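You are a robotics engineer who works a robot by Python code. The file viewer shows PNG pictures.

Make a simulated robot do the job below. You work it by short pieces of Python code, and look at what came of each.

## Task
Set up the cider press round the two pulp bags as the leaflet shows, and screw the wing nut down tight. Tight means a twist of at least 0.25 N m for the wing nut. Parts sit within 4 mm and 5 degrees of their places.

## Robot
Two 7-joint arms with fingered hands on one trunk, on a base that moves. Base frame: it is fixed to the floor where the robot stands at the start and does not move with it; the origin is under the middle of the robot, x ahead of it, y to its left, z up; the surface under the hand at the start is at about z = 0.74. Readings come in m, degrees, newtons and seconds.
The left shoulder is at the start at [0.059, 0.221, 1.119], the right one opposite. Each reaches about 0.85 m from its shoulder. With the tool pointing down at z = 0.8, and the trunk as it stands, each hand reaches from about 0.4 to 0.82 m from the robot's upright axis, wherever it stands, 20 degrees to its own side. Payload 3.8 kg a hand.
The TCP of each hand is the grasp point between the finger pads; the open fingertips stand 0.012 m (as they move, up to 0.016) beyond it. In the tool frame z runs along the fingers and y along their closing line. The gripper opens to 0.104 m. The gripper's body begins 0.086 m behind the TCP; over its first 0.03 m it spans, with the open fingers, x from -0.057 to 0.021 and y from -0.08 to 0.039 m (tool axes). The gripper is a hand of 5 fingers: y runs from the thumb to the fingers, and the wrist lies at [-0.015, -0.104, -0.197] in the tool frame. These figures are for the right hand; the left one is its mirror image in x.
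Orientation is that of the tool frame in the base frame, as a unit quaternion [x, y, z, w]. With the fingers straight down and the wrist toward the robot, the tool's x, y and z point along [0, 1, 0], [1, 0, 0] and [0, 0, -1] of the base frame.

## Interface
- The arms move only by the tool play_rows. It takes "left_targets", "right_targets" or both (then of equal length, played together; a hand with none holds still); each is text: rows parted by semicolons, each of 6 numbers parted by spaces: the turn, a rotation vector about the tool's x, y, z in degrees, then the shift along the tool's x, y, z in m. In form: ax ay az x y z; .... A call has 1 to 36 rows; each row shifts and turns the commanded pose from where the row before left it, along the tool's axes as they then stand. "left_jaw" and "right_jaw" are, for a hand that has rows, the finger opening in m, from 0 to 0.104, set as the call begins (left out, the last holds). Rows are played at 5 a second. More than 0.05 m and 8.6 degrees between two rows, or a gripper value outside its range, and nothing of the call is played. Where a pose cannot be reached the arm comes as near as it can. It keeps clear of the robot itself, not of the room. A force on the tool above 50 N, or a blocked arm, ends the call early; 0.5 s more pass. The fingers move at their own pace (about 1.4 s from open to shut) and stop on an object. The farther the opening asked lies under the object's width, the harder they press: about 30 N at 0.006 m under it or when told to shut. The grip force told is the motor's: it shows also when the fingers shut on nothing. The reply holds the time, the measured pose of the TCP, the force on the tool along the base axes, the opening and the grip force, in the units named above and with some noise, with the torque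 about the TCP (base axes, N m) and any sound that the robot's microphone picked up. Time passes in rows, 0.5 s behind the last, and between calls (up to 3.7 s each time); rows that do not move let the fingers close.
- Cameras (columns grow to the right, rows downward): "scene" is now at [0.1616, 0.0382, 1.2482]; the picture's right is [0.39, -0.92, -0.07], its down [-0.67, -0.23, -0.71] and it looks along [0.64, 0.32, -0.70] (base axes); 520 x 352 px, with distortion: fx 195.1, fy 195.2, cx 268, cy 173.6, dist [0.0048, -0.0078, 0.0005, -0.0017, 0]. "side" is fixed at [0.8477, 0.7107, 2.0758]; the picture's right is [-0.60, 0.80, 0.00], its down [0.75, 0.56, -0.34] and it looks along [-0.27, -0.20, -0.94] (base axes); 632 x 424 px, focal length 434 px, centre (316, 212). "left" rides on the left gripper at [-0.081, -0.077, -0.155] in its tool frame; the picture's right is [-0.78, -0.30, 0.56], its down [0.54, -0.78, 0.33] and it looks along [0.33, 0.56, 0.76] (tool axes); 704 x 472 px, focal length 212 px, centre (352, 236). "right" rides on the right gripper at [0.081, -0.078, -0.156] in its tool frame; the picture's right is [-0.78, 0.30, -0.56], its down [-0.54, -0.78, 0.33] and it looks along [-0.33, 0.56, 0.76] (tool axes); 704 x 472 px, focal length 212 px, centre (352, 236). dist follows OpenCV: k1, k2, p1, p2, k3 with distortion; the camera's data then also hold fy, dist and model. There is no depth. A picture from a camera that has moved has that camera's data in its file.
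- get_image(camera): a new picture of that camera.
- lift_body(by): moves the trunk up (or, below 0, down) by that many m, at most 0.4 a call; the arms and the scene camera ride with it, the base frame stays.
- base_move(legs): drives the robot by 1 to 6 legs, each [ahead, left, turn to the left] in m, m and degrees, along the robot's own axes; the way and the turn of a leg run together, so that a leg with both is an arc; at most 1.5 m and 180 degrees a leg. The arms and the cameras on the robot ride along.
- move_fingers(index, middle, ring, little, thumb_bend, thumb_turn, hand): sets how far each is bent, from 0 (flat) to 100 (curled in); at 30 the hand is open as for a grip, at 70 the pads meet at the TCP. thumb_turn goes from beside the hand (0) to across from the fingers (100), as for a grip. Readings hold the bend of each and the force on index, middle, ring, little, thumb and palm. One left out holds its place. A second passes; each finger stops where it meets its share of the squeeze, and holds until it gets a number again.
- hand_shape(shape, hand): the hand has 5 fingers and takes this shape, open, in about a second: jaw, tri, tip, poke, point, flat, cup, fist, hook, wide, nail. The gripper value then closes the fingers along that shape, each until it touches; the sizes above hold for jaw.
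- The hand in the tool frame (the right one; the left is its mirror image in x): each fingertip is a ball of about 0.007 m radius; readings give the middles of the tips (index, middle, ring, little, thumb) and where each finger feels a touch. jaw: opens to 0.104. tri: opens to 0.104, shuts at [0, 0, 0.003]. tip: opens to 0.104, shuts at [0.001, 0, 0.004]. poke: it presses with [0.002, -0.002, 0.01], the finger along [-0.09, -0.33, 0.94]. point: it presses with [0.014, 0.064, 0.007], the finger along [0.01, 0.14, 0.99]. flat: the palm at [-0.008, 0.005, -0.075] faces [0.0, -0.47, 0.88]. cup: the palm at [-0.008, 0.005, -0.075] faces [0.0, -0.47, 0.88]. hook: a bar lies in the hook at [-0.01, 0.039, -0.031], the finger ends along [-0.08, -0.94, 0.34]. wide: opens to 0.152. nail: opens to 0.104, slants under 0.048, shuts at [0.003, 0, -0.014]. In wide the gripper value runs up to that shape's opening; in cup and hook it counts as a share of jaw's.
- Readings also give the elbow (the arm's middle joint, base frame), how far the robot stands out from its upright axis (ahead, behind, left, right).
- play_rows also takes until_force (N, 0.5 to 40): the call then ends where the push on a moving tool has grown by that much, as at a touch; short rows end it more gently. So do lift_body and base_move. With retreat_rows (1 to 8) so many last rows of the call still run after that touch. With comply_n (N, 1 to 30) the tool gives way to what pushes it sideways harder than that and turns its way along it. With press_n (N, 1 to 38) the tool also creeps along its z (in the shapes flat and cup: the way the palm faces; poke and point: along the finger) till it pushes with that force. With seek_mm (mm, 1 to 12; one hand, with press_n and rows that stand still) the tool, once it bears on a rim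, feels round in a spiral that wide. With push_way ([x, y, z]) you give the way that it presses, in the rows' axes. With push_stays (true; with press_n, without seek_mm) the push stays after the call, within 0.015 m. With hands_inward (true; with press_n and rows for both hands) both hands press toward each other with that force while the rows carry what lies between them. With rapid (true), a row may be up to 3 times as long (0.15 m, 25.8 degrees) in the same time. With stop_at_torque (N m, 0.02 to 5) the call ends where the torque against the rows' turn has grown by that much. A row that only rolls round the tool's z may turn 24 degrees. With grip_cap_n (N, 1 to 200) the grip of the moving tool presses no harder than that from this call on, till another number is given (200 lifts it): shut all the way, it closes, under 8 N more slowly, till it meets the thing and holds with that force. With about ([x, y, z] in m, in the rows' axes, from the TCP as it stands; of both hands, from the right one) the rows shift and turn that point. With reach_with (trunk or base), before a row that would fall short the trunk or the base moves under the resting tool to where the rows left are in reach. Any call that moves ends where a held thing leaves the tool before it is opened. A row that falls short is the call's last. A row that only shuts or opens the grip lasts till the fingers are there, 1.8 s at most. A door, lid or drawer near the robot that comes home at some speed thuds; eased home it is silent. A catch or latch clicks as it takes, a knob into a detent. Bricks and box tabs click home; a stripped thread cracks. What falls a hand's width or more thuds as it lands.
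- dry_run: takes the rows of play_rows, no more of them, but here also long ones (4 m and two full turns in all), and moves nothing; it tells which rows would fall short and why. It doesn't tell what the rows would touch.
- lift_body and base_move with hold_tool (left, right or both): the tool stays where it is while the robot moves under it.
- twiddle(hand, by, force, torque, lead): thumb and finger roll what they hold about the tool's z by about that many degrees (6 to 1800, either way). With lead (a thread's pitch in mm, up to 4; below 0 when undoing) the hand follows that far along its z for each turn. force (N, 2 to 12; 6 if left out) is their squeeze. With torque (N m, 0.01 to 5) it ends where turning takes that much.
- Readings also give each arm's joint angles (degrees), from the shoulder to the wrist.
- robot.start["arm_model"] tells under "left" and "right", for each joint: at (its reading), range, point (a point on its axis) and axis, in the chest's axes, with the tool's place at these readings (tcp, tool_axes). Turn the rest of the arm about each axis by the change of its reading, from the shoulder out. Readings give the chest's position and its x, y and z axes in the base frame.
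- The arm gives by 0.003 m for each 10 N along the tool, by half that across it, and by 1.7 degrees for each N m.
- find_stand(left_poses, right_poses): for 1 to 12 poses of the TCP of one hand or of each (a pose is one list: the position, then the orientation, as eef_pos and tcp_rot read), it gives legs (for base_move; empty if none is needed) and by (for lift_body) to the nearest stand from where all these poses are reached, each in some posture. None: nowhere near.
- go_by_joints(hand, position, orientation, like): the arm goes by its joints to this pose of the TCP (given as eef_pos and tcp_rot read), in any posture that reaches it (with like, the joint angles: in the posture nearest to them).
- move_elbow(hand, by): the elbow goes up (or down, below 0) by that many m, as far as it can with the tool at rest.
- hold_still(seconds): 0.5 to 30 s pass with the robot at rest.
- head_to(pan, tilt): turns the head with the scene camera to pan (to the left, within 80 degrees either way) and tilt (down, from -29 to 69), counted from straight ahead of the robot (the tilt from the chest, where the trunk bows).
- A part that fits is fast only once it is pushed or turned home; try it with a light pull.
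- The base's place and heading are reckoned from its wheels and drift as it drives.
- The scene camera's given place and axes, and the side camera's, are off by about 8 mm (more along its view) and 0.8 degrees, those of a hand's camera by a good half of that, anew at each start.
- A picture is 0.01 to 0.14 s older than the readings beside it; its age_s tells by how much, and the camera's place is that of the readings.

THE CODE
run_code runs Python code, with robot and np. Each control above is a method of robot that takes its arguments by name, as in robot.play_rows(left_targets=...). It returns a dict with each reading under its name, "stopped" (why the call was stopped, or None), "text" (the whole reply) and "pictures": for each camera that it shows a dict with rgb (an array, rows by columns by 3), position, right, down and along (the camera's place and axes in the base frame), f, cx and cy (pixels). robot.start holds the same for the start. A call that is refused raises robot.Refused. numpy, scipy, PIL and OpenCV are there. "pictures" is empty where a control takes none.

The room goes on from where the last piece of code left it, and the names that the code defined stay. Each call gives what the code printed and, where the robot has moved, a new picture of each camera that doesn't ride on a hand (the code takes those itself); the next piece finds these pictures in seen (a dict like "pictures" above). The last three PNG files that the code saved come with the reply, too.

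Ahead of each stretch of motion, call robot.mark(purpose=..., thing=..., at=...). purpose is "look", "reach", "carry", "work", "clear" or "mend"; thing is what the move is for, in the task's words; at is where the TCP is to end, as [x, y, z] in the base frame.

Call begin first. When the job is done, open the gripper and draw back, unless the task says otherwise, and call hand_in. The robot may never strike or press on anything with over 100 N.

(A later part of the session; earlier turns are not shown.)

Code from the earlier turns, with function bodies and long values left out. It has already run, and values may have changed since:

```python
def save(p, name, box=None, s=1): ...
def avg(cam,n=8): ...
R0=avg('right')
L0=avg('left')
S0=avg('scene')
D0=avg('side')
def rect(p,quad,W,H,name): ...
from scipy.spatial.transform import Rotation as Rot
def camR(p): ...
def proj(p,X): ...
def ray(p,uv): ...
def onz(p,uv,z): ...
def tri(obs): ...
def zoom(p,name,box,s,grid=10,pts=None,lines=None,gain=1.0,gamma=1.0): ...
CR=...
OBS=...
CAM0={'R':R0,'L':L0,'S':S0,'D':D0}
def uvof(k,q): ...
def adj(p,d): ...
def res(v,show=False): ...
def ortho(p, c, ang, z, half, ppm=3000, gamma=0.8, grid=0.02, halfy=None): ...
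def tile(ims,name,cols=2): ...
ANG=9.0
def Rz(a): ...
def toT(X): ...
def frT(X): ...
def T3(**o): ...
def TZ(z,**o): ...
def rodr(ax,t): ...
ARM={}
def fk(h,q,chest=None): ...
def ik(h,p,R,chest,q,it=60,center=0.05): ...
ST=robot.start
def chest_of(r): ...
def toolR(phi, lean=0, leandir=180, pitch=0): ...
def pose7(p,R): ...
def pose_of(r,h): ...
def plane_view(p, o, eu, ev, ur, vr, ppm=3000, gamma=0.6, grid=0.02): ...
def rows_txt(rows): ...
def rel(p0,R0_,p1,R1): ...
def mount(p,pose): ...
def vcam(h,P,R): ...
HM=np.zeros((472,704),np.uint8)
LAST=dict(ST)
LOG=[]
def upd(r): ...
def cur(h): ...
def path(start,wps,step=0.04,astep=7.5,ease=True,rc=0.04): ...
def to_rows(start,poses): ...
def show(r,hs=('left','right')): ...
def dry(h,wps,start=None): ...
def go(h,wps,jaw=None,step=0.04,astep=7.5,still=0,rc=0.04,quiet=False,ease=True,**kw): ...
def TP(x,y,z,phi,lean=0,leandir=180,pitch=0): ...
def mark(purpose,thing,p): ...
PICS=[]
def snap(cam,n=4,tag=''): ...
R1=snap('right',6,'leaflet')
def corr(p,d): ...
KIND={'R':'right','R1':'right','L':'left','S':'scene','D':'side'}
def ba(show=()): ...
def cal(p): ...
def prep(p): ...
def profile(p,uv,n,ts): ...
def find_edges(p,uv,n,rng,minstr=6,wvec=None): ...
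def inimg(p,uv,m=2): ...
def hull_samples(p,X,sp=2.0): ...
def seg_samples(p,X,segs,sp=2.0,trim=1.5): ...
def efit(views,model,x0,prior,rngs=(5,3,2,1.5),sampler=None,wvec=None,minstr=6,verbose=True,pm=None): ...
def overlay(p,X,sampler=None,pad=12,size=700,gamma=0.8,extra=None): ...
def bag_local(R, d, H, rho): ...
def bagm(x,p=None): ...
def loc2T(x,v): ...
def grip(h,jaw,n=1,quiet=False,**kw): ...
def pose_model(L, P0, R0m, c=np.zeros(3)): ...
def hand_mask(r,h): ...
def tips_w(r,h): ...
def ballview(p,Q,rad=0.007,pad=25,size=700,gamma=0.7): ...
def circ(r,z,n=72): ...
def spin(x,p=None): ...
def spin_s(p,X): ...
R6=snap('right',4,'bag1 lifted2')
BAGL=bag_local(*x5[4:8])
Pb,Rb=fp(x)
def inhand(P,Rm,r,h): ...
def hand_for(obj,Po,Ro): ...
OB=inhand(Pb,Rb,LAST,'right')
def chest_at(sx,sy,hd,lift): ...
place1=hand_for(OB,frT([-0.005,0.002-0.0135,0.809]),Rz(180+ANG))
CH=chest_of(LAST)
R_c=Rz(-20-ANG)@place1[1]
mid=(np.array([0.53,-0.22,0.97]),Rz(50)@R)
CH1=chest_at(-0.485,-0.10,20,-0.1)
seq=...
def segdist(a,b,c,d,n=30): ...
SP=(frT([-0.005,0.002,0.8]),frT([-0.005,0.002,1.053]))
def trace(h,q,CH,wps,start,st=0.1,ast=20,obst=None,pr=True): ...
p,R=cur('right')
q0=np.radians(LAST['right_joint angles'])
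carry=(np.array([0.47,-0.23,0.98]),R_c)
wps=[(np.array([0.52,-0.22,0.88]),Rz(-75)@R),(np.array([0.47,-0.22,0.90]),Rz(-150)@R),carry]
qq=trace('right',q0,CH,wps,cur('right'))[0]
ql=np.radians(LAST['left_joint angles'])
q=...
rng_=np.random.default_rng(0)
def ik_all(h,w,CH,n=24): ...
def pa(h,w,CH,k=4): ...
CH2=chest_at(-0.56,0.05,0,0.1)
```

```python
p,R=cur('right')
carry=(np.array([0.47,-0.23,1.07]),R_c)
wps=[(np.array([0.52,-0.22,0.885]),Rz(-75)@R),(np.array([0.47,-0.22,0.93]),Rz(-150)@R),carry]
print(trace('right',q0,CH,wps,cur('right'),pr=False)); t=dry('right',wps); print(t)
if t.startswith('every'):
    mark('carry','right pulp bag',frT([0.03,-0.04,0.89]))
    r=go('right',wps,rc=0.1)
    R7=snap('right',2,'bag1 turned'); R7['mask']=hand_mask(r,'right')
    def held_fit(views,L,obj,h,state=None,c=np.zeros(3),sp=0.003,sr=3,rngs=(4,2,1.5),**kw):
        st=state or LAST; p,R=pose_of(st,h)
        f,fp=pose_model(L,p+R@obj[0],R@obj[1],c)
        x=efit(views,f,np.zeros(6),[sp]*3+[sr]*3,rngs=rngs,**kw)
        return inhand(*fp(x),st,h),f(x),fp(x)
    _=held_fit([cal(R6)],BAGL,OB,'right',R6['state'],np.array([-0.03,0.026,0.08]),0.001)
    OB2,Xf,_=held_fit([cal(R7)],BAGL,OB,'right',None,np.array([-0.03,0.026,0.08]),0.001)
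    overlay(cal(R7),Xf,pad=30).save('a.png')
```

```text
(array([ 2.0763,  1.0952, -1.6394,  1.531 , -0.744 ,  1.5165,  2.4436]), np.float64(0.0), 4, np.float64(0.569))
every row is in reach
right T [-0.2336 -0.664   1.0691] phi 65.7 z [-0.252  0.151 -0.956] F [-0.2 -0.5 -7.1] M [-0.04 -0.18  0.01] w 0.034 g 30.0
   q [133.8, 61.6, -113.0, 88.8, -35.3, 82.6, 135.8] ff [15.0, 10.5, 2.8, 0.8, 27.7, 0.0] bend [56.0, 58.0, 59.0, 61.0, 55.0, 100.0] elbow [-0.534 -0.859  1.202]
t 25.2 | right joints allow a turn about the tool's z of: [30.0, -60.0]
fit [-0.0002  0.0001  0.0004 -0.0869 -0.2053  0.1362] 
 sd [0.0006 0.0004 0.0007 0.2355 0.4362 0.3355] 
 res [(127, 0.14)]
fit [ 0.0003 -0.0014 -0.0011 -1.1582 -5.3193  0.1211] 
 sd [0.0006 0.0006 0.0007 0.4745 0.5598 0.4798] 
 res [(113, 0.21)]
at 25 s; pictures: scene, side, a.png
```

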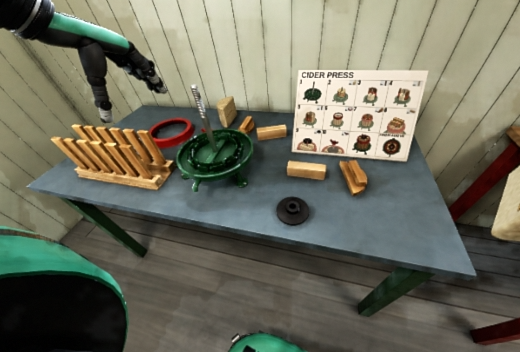

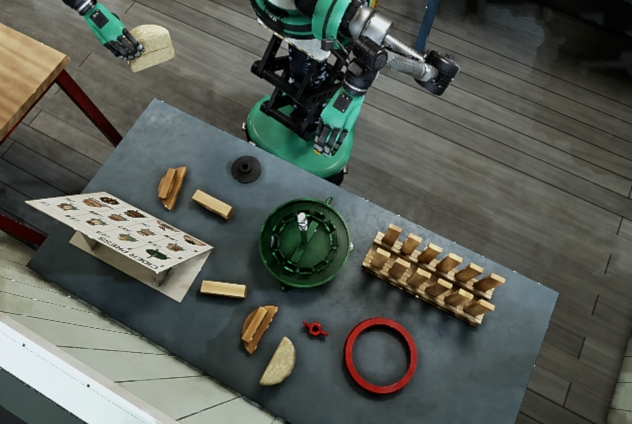

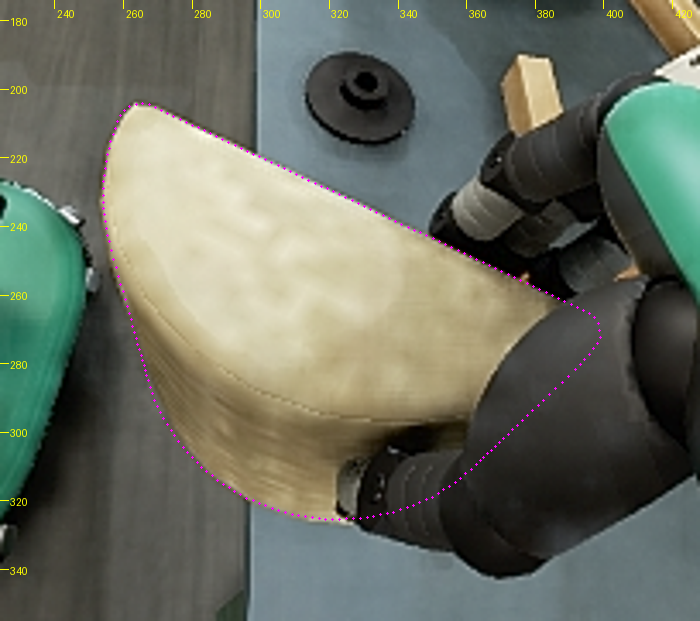

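```python
OB=OB2
p,R=cur('right'); Rbag=R@OB[1]
Rt=Rot.from_rotvec(Rbag[:,1]*np.radians(22)).as_matrix()@R
print('bag x axis after',(Rt@OB[1])[:,0])
w=(np.array([0.50,-0.21,1.07]),Rt); t=dry('right',[w]); print(t)
if t.startswith('every'):
    r=go('right',[w])
    r=upd(robot.lift_body(by=-0.1)); show(r)
    print(r['chest position'],r['chest axes'],r['stands out'],r['trunk travel left (down, up)'])
    R8=snap('right',2,'bag1 lowered'); R8['mask']=hand_mask(r,'right'); D8=snap('side',3); L8=snap('left',3)
    OB2,Xf,_=held_fit([cal(R8)],BAGL,OB,'right',None,np.array([-0.03,0.026,0.08]),0.001)
    zoom(D8,'a.png',(170,0,480,190),4.5,20,gamma=0.6); save(R8,'b.png',None,2); save(L8,'c.png',None,2)
```

```text
bag x axis after [-0.8308  0.3086 -0.4631]
every row is in reach
right T [-0.1988 -0.6519  1.0703] phi 65.6 z [ 0.075 -0.027 -0.997] F [-0.2 -1.1 -6.4] M [-0.02 -0.04  0.01] w 0.0342 g 29.7
   q [139.3, 63.4, -114.0, 99.6, -49.5, 67.9, 135.2] ff [16.1, 9.9, 1.6, 0.5, 26.9, 0.0] bend [56.0, 58.0, 59.0, 61.0, 55.0, 100.0] elbow [-0.55  -0.861  1.208]
t 26.4 | right joints allow a turn about the tool's z of: [30.0, -320.0]
left T [-0.2235 -0.0279  1.0138] phi -8.9 z [ 0.     0.003 -1.   ] F [-0.5 -0.2  0.2] M [-0.03 -0.05  0.02] w 0.1036 g 0.1
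   q [19.6, 71.5, 56.0, 126.6, 88.4, -113.3, 22.7] ff [0.0, 0.1, 0.1, 0.0, 0.0, 0.0] bend [30.0, 30.0, 30.0, 30.0, 30.0, 97.0] elbow [-0.464  0.115  0.933]
right T [-0.2002 -0.6519  0.9708] phi 65.5 z [ 0.083 -0.029 -0.996] F [-1.  -0.  -6.4] M [-0.02 -0.12  0.03] w 0.0342 g 30.3
   q [109.8, 68.9, -62.8, 108.0, -64.3, 82.0, 147.9] ff [16.6, 9.0, 2.0, 1.5, 27.5, 0.1] bend [56.0, 58.0, 58.0, 62.0, 55.0, 100.0] elbow [-0.508 -0.881  1.017]
t 28.2 | 
[0.0643, -0.0007, 1.0144] [[0.9463, 0.0001, -0.3232], [0.0, 1.0, 0.0003], [0.3232, -0.0003, 0.9463]] [0.562, 0.316, 0.574, 0.557] [-0.1, 0.356]
fit [ 0.0011 -0.0014 -0.0007  0.0807 -0.6638 -0.8016] 
 sd [0.0003 0.0005 0.0008 0.3293 0.3786 0.4128] 
 res [(122, 0.15)]
at 28 s; pictures: scene, side, a.png, b.png, c.png
```

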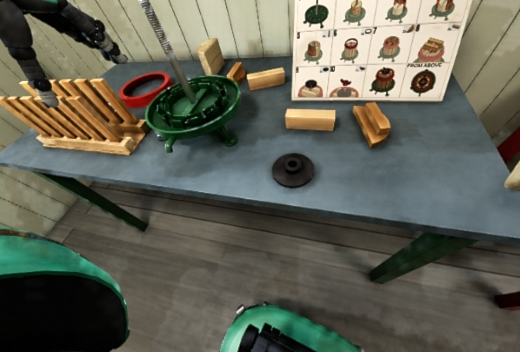

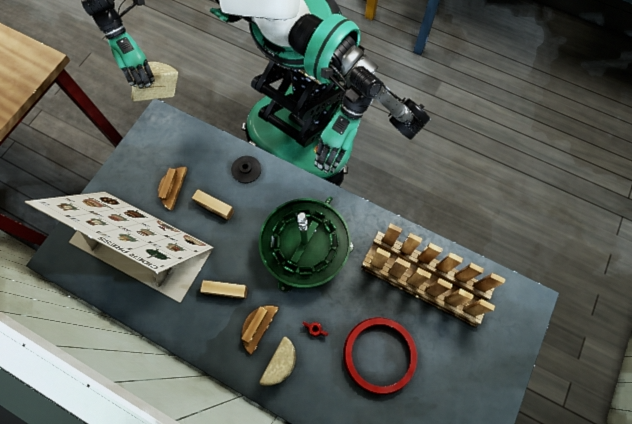

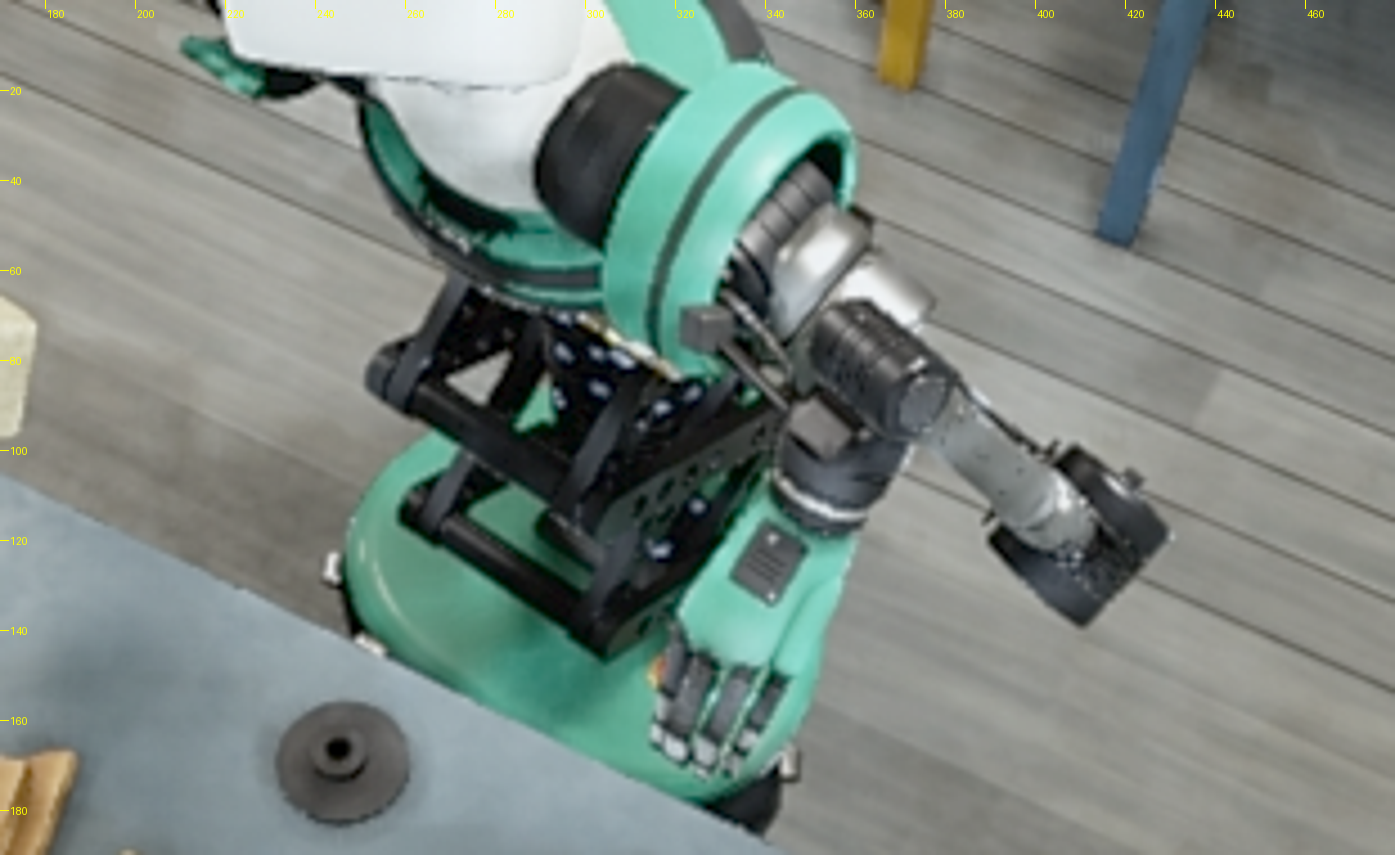

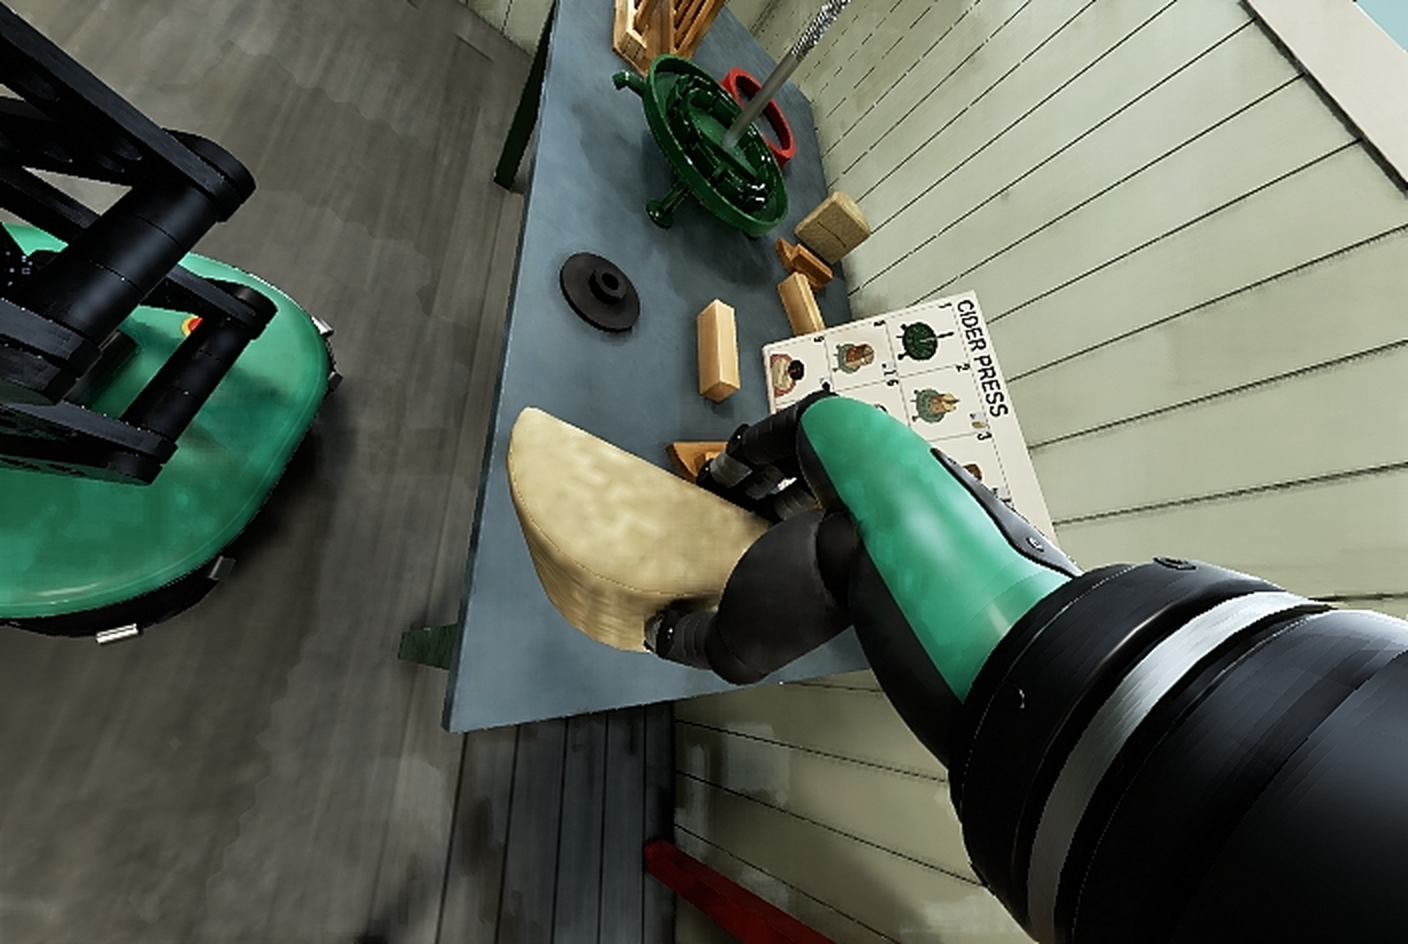

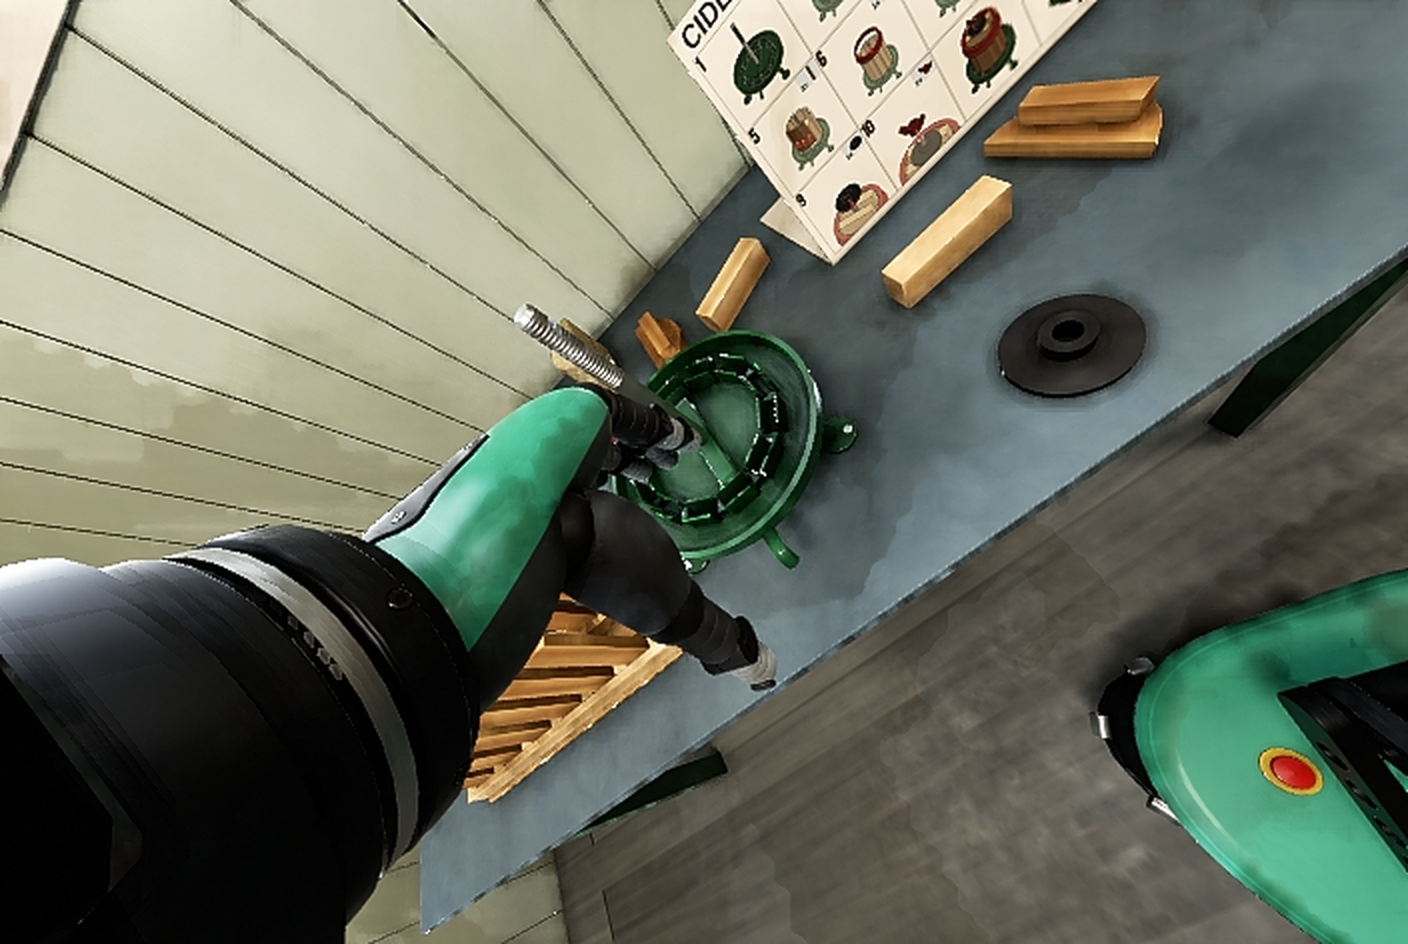

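```python
OB=OB2
print(tri([(cal(R8),(127.5,93)),(cal(D8),(302.7,122.2))]),tri([(cal(R8),(138,153)),(cal(D8),(304.5,146)),(cal(L8),(640,346))]))
zoom(R8,'a.png',(260,0,510,240),5.5,20,gamma=0.7)
zoom(L8,'b.png',(240,10,600,300),4,20,gamma=0.7)
tile([zoom(R8,None,(205,345,255,385),12,10,gamma=0.8),zoom(L8,None,(195,432,245,472),12,10,gamma=0.8)],'c.png')
```

```text
(array([0.1775, 0.1309, 0.6217]), [array([1.6, 1.2]), array([ 0.4, -0.5])]) (array([0.1769, 0.1292, 0.4219]), [array([ 0.1, -0.1]), array([0. , 0.3]), array([1.3, 0.3])])
at 28 s; pictures: a.png, b.png, c.png
```

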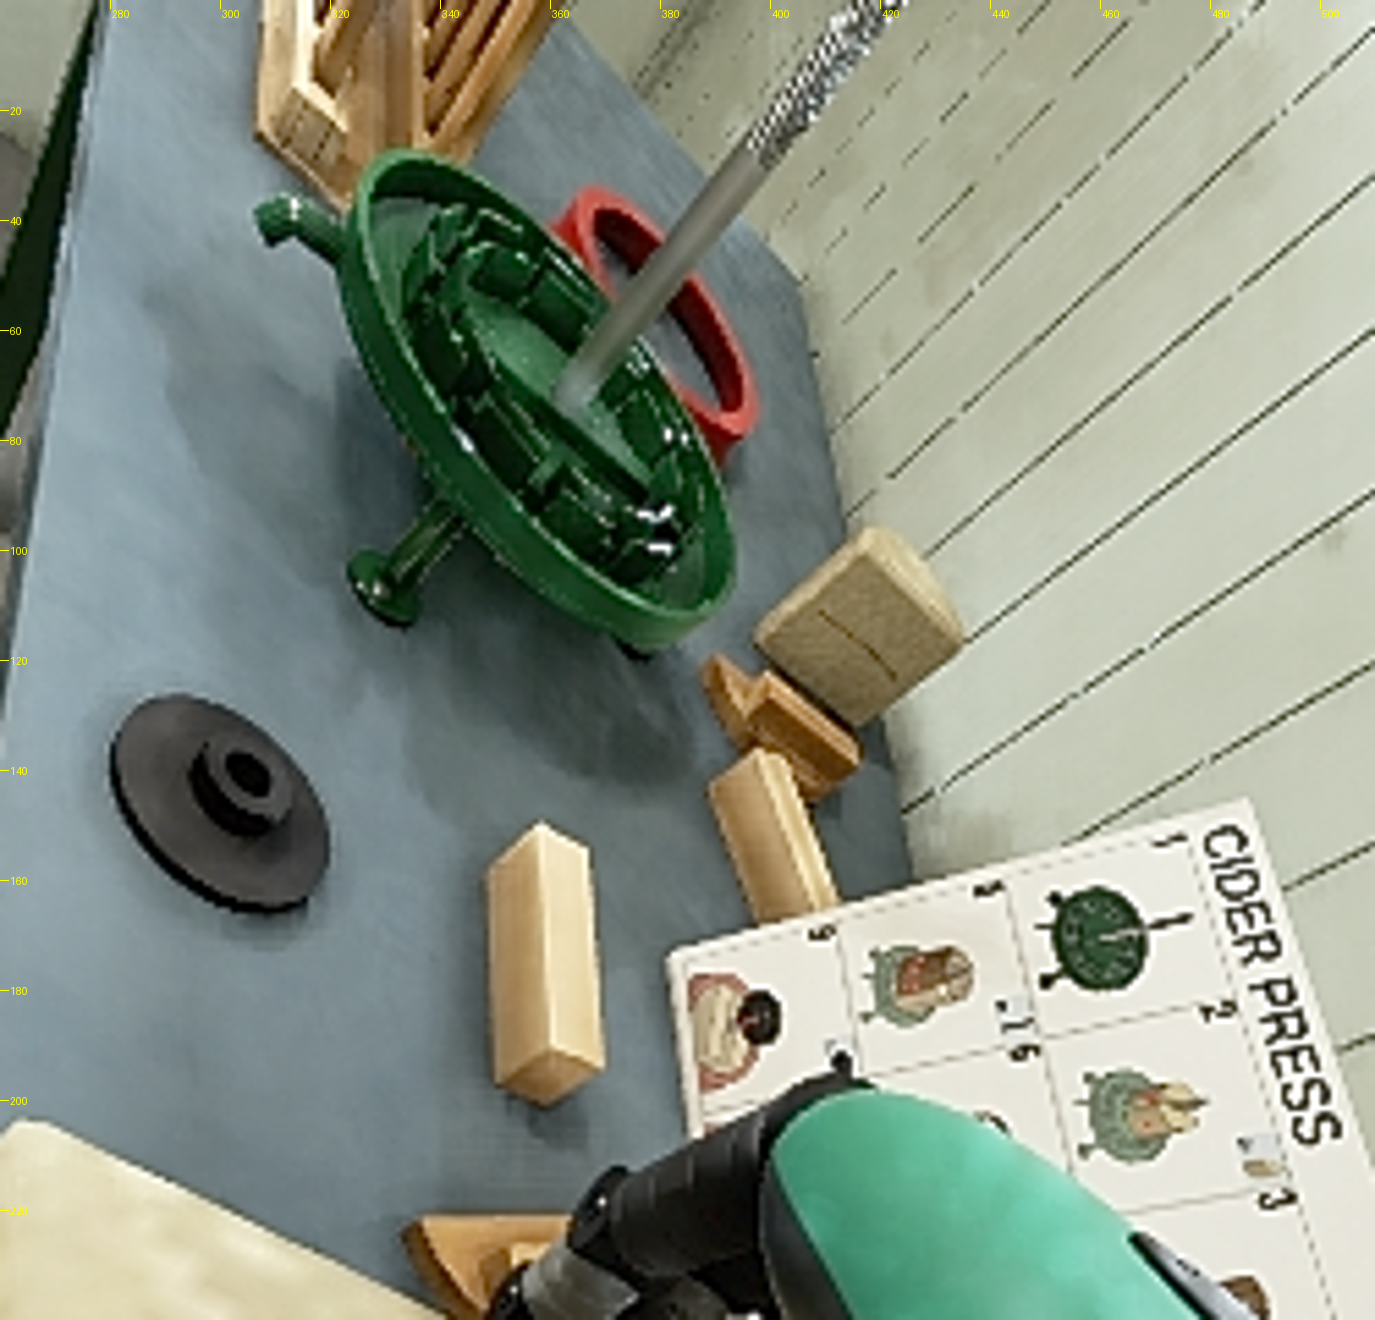

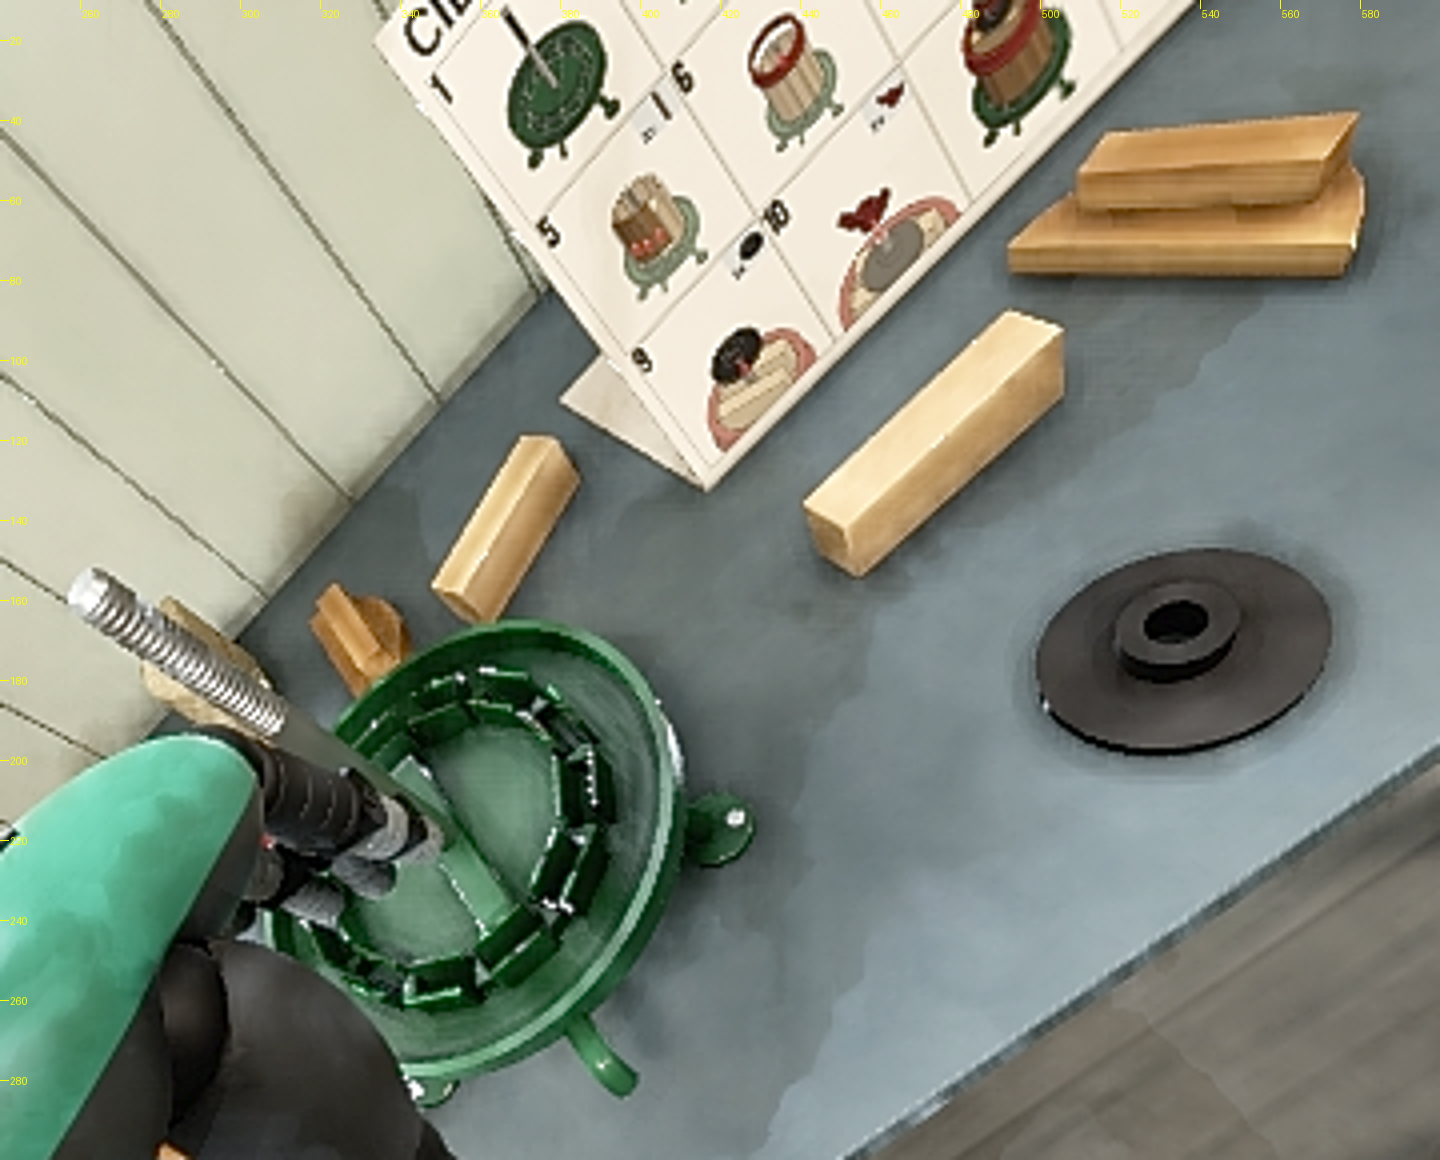

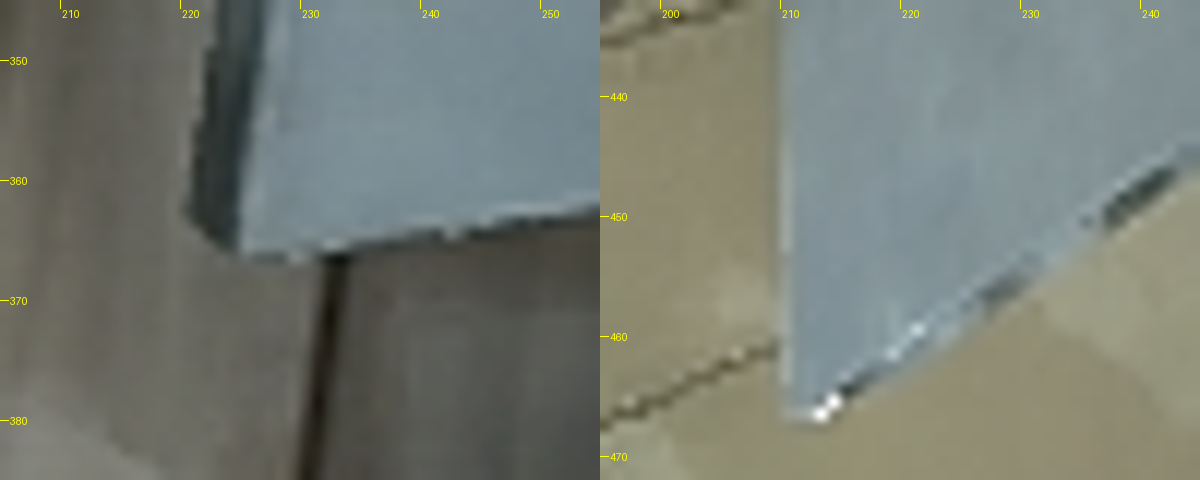

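```python
CAM0['R8']=R8; KIND['R8']='right'; CR['R8a']=('R8',260,0,5.5); CR['R8']=('R8',0,0,1)
CAM0['L8']=L8; KIND['L8']='left'; CR['L8a']=('L8',240,10,4); CR['L8']=('L8',0,0,1)
for n,q in dict(disc=(248,773),Anl=(541,820),Afl=(588,845),Anr=(551,1046),Afr=(605,1066),Anl0=(487,870),Anr0=(496,1085),lfTL=(1248,798),lfBL=(666,952),p_n=(419,1216),sp0=(570,397)).items(): OBS[n]['R8a']=q
OBS['tNR']['R8']=(224.6,366.8)
for n,q in dict(disc=(1176,620),Afl=(803,504),Anl=(849,529),Afr=(1008,309),Anr=(1063,327),Anl0=(859,578),Anr0=(1064,397),lfTL=(373,41),lfBL=(708,492),Bfl=(431,583),Bfr=(521,435),Bnr=(559,439),c_nr=(1360,112),c_nl=(1321,160),c_fl=(1078,171),c_fr=(1105,132),p_f=(1007,242),p_n=(1351,243),sp1=(85,591)).items(): OBS[n]['L8a']=q
OBS['tNL']['L8']=(210.6,467.6)
DC,C0,XW=ba(show=['disc','lfTL','lfBL','Anl','Afr','c_nr','p_n','p_f','sp1','sp0','tNL','tNR','f1','f6','Anr0'])
```

```text
disc [-0.1516 -0.3056  0.7623] [ 0.  -0.1 -0.   0.   0.1  0.3 -0.1  0.2  0.5 -0.2  0.2  0.2]
lfBL [ 0.13   -0.2558  0.7394] [-0.2  0.2 -0.   0.4  0.  -0.2 -0.2  0.   0.2 -0.2  0.  -0.3]
lfTL [ 0.2828 -0.2539  1.0012] [ 0.4 -0.5 -0.3  0.   0.2  0.2  0.2 -0.3 -0.   0.5  0.2  0.3]
Anl [-0.0054 -0.2628  0.7799] [-0.2  0.2 -0.1  0.3  0.3 -0.4 -0.5 -0.6 -0.5 -0.  -0.5 -0.4]
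Afr [ 0.0288 -0.3914  0.78  ] [-0.1 -0.1 -0.7 -0.1 -0.6  0.1  0.2 -0.   0.   0.1 -0.   0.   0.2 -0.2]
Anr0 [-0.0036 -0.3918  0.7355] [-0.7 -0.1 -0.2 -0.4 -0.2  0.3 -0.5  0.1  0.  -0.4]
tNL [-0.2475  0.7524  0.7356] [ 0.4  0.3 -1.  -1.2  0.2  0.1  1.4 -0.5]
f1 [-0.1357  0.2227  0.9165] [ 0.2  0.1  0.1 -0.1  0.2  0.1]
f6 [-0.1368  0.5226  0.9164] [ 0.2  0.1  0.1 -0. ]
sp1 [-0.0053  0.0017  1.052 ] [-0.1  0.2  0.1  0.5 -0.1 -0.1  0.2  0.1 -0.1 -1. ]
sp0 [-0.0058  0.0018  0.8193] [ 0.4 -0.1 -0.8  0.  -1.2 -0.1]
c_nr [-0.0251 -0.5191  0.7747] [-0.3  0.2 -0.7  0.2 -0.  -0.  -0.2  0.2 -0.1 -0.3  0.1 -0.1  0.5 -0.1]
p_n [-0.0599 -0.4825  0.7533] [-1.3  0.   0.5 -0.2  0.2  0.  -0.1  0.2  0.   0.1  0.3 -0.1  0.2 -0. ]
p_f [ 0.0868 -0.443   0.7534] [-0.4  0.1  0.1 -0.1  0.4 -0.9  0.7 -0.1  0.1 -0.1  0.4  1. ]
tNR [-0.2425 -0.7492  0.7353] [ 0.1  0.2 -0.2  0.2  0.3 -0.1  0.1 -0.1]
right [0.0004 0.0001 0.0003] [ 0.1354  0.1205 -0.1426] sd [0.0009 0.0009 0.0009] [0.0746 0.0821 0.0993]
left [-0.0006  0.0048 -0.0107] [-0.2679 -0.2172  0.3027] sd [0.0013 0.0014 0.0014] [0.1149 0.1052 0.08  ]
scene [ 0.002  -0.0036 -0.0043] [-0.5075 -0.7447  0.0934] sd [0.0017 0.0023 0.0012] [0.1768 0.1122 0.0789]
side [ 0.0019 -0.0005  0.0047] [-0.0327 -0.4073 -0.1628] sd [0.0033 0.0033 0.0028] [0.1413 0.1397 0.103 ]
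at 28 s; pictures: none, as the robot has not moved
```

```python
TO=np.r_[frT([-0.0052,0.002,0])[:2],0]; ANG=9.2
EP={0:(TO.copy(),ANG)}; EPN=0
XT={k:toT(v) for k,v in XW.items()}
LAST['ep']=0
def e2T(X,e): o,a=EP[e]; return (np.asarray(X)-o)@Rz(a)
def T2e(X,e=None): o,a=EP[EPN if e is None else e]; return np.asarray(X,float)@Rz(a).T+o
def pose_of(r,h):
    e=r.get('ep',EPN); return e2T(r[h+'_eef_pos'],e),Rz(EP[e][1]).T@Rot.from_quat(r[h+'_tcp_rot']).as_matrix()
def chest_of(r):
    e=r.get('ep',EPN); return e2T(r['chest position'],e),Rz(EP[e][1]).T@np.array(r['chest axes']).T
def upd(r):
    r['ep']=EPN
    for k,v in r.items():
        if k not in('pictures','text'): LAST[k]=v
    LOG.append({k:v for k,v in r.items() if k!='pictures'}); return r
ST=dict(ST); ST['ep']=0
for p,c in ((R0,'right'),(L0,'left'),(S0,'scene'),(D0,'side')): p['cam']=c; p['state']=ST
for p in PICS: p['state']['ep']=0
R0['mask']=HM; R1['mask']=HM; L0['mask']=hand_mask(ST,'left'); L8['mask']=hand_mask(ST,'left')
def cal(p,d=None,ep=None):
    prep(p); q=corr(p,DC[p['cam']] if d is None else d)
    o,a=ep or EP[0 if p['cam']=='side' else p['state']['ep']]
    q['position']=(q['position']-o)@Rz(a)
    for k in('right','down','along'): q[k]=q[k]@Rz(a)
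    return q
frT=lambda X:np.asarray(X,float)
toT=lambda X:np.asarray(X,float)
ANG=0.0   # from here on all geometry is in the table frame
def mark(purpose,thing,p): robot.mark(purpose=purpose,thing=thing,at=[float(v) for v in T2e(p)])
def show(r,hs=('left','right')):
    if r.get('stopped'): print('STOPPED:',r['stopped'])
    A=Rz(EP[EPN][1])
    for h in hs:
        p,RT=pose_of(r,h)
        print(h,'T',p,'phi %.1f'%np.degrees(np.arctan2(RT[1,1],RT[0,1])),'z',RT[:,2].round(3),'F',(np.array(r[h+'_contact_force'])@A).round(1),'M',(np.array(r[h+'_moment'])@A).round(2),'w',r[h+'_gripper_width'],'g',r[h+'_grip_force'])
        print('   q',r[h+'_joint angles'],'ff',r[h+'_finger forces'],'bend',r[h+'_bend'],'elbow',e2T(r[h+'_elbow'],EPN).round(3))
    ex=[l for l in r['text'].split('\n') if not any(l.startswith(k) for k in ('left_','right_','time_s','trunk travel','robot x','stands out','chest','head pan'))]
    print('t',r['time_s'],'|',' / '.join(ex))
def snap(cam,n=3,tag=''):
    p=avg(cam,n); p['cam']=cam; p['tag']=tag; p['state']=dict(LAST)
    if cam in('left','right'): p['mask']=hand_mask(LAST,cam)
    PICS.append(p); return p
def robotT():
    x,y,a=LAST['robot x, y, heading']; return np.r_[e2T([x,y,0],EPN)[:2],a-EP[EPN][1]]
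SP=(np.array([0,0,0.8]),np.array([0,0,1.053]))
print(robotT())
N=90
def rim(x,p=None): return np.vstack([circ(x[2],x[3],N),circ(x[4],x[5],N),circ(x[6],x[3],N),circ(0.01,0.835,N),circ(0.01,0.95,N)])+[x[0],x[1],0]
def rim_s(p,X):
    i,j,t=hull_samples(p,X[:2*N]); a,b,c=seg_samples(p,X,[(2*N+k,2*N+(k+1)%N) for k in range(N)],trim=0)
    d,e,f_=hull_samples(p,X[3*N:]); k=(d<N)!=(e<N)
    return np.r_[i,a,d[k]+3*N],np.r_[j,b,e[k]+3*N],np.r_[t,c,f_[k]]
vs=[cal(p) for p in (R0,L0,L8,R8,S0,D0)]
xr=efit(vs,rim,[0,0,0.135,0.828,0.135,0.806,0.129],[.002,.002,.003,.003,.003,.004,.003],sampler=rim_s,rngs=(3,2,1.5,1.2))
tile([overlay(p,rim(xr),rim_s,gamma=0.6) for p in vs[:4]],'a.png')
```

```text
[-0.6566 -0.3703 -9.    ]
fit [0.0006 0.0004 0.1369 0.8232 0.1347 0.7993 0.1308] 
 sd [0.0001 0.0001 0.0001 0.0002 0.0002 0.0004 0.0001] 
 res [(504, 0.12), (237, 0.22), (216, 0.34), (255, 0.31), (202, 0.47), (243, 0.34)]
at 28 s; pictures: a.png
```

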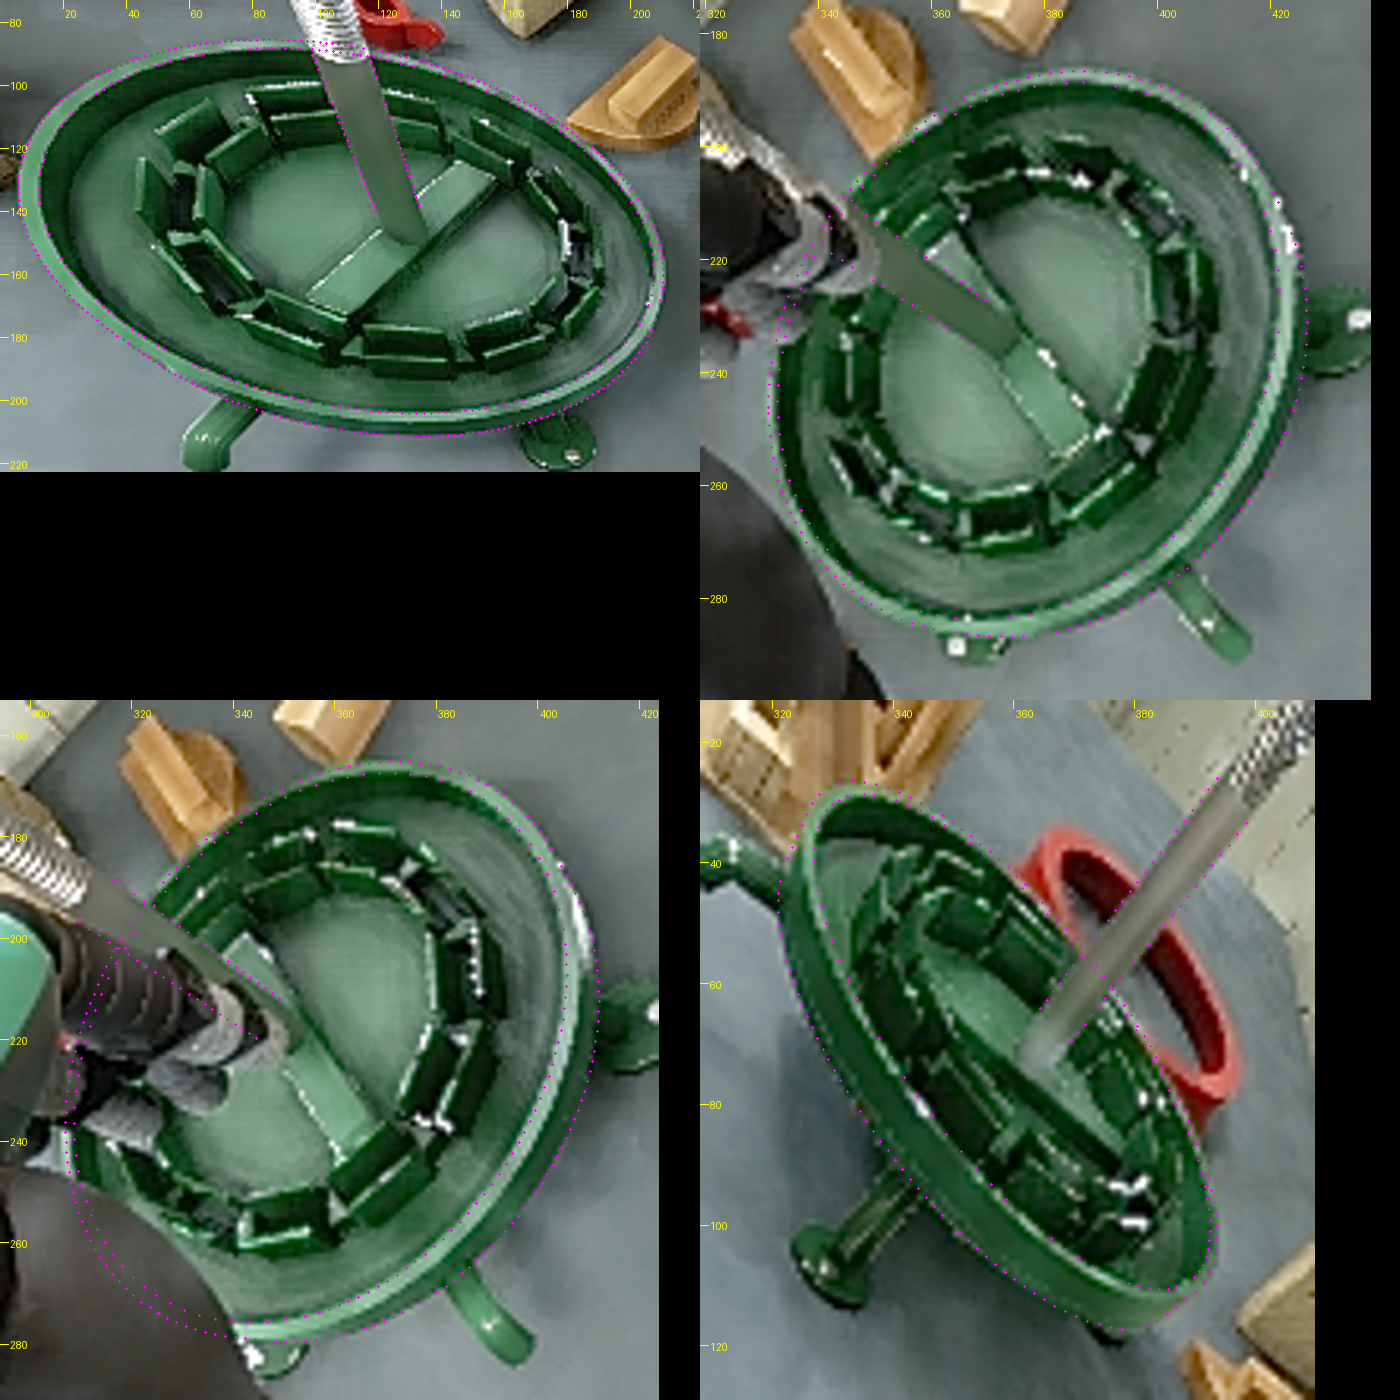

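```python
def leg_to(x,y,hd):
    r0=robotT(); th=np.radians(hd-r0[2]); d=(Rz(-r0[2])@np.r_[x-r0[0],y-r0[1],0])
    k=1 if abs(th)<1e-6 else (th/2)/np.sin(th/2); v=k*(Rz(-np.degrees(th)/2)@d)
    return [float(v[0]),float(v[1]),float(np.degrees(th))]
p,R=cur('right'); Xb=(BAGL@OB[1].T+OB[0])@R.T+p; print('lowest',Xb[:,2].min())
leg=leg_to(-0.485,-0.11,20); print(leg)
if Xb[:,2].min()>0.845:
    mark('carry','right pulp bag',[0.03,-0.04,0.89])
    r=upd(robot.base_move(legs=[leg])); show(r); print(robotT(),r['stands out'])
    R9=snap('right',3,'after drive'); S9=snap('scene',3); D9=snap('side',3); L9=snap('left',3)
    save(R9,'a.png',None,2)
    tile([overlay(cal(p),rim(xr),rim_s,gamma=0.6,pad=30) for p in (R9,S9,D9)],'b.png')
```

```text
lowest 0.8515501242211869
[0.19783804962263538, 0.2452718691177428, 29.000000000000004]
left T [-0.2514  0.3927  1.0118] phi 18.8 z [-0.003 -0.    -1.   ] F [0.4 0.2 0.1] M [-0.05 -0.03  0.07] w 0.1039 g 0.0
   q [19.4, 71.6, 55.9, 126.5, 88.4, -113.2, 22.6] ff [0.0, 0.1, 0.0, 0.1, 0.0, 0.0] bend [30.0, 30.0, 30.0, 30.0, 30.0, 97.0] elbow [-0.53   0.407  0.933]
right T [ 0.0601 -0.1486  0.9697] phi 93.3 z [ 0.085  0.014 -0.996] F [ 0.4 -0.2 -7.3] M [ 0.02 -0.08  0.  ] w 0.0341 g 29.3
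   q [109.8, 69.0, -62.9, 108.1, -64.2, 81.9, 147.9] ff [16.4, 8.7, 3.6, 2.0, 28.5, 0.0] bend [57.0, 58.0, 59.0, 62.0, 55.0, 100.0] elbow [-0.107 -0.495  1.019]
t 30.7 | 
[-0.4808 -0.1061 18.8   ] [0.562, 0.373, 0.574, 0.557]
at 31 s; pictures: scene, side, a.png, b.png
```

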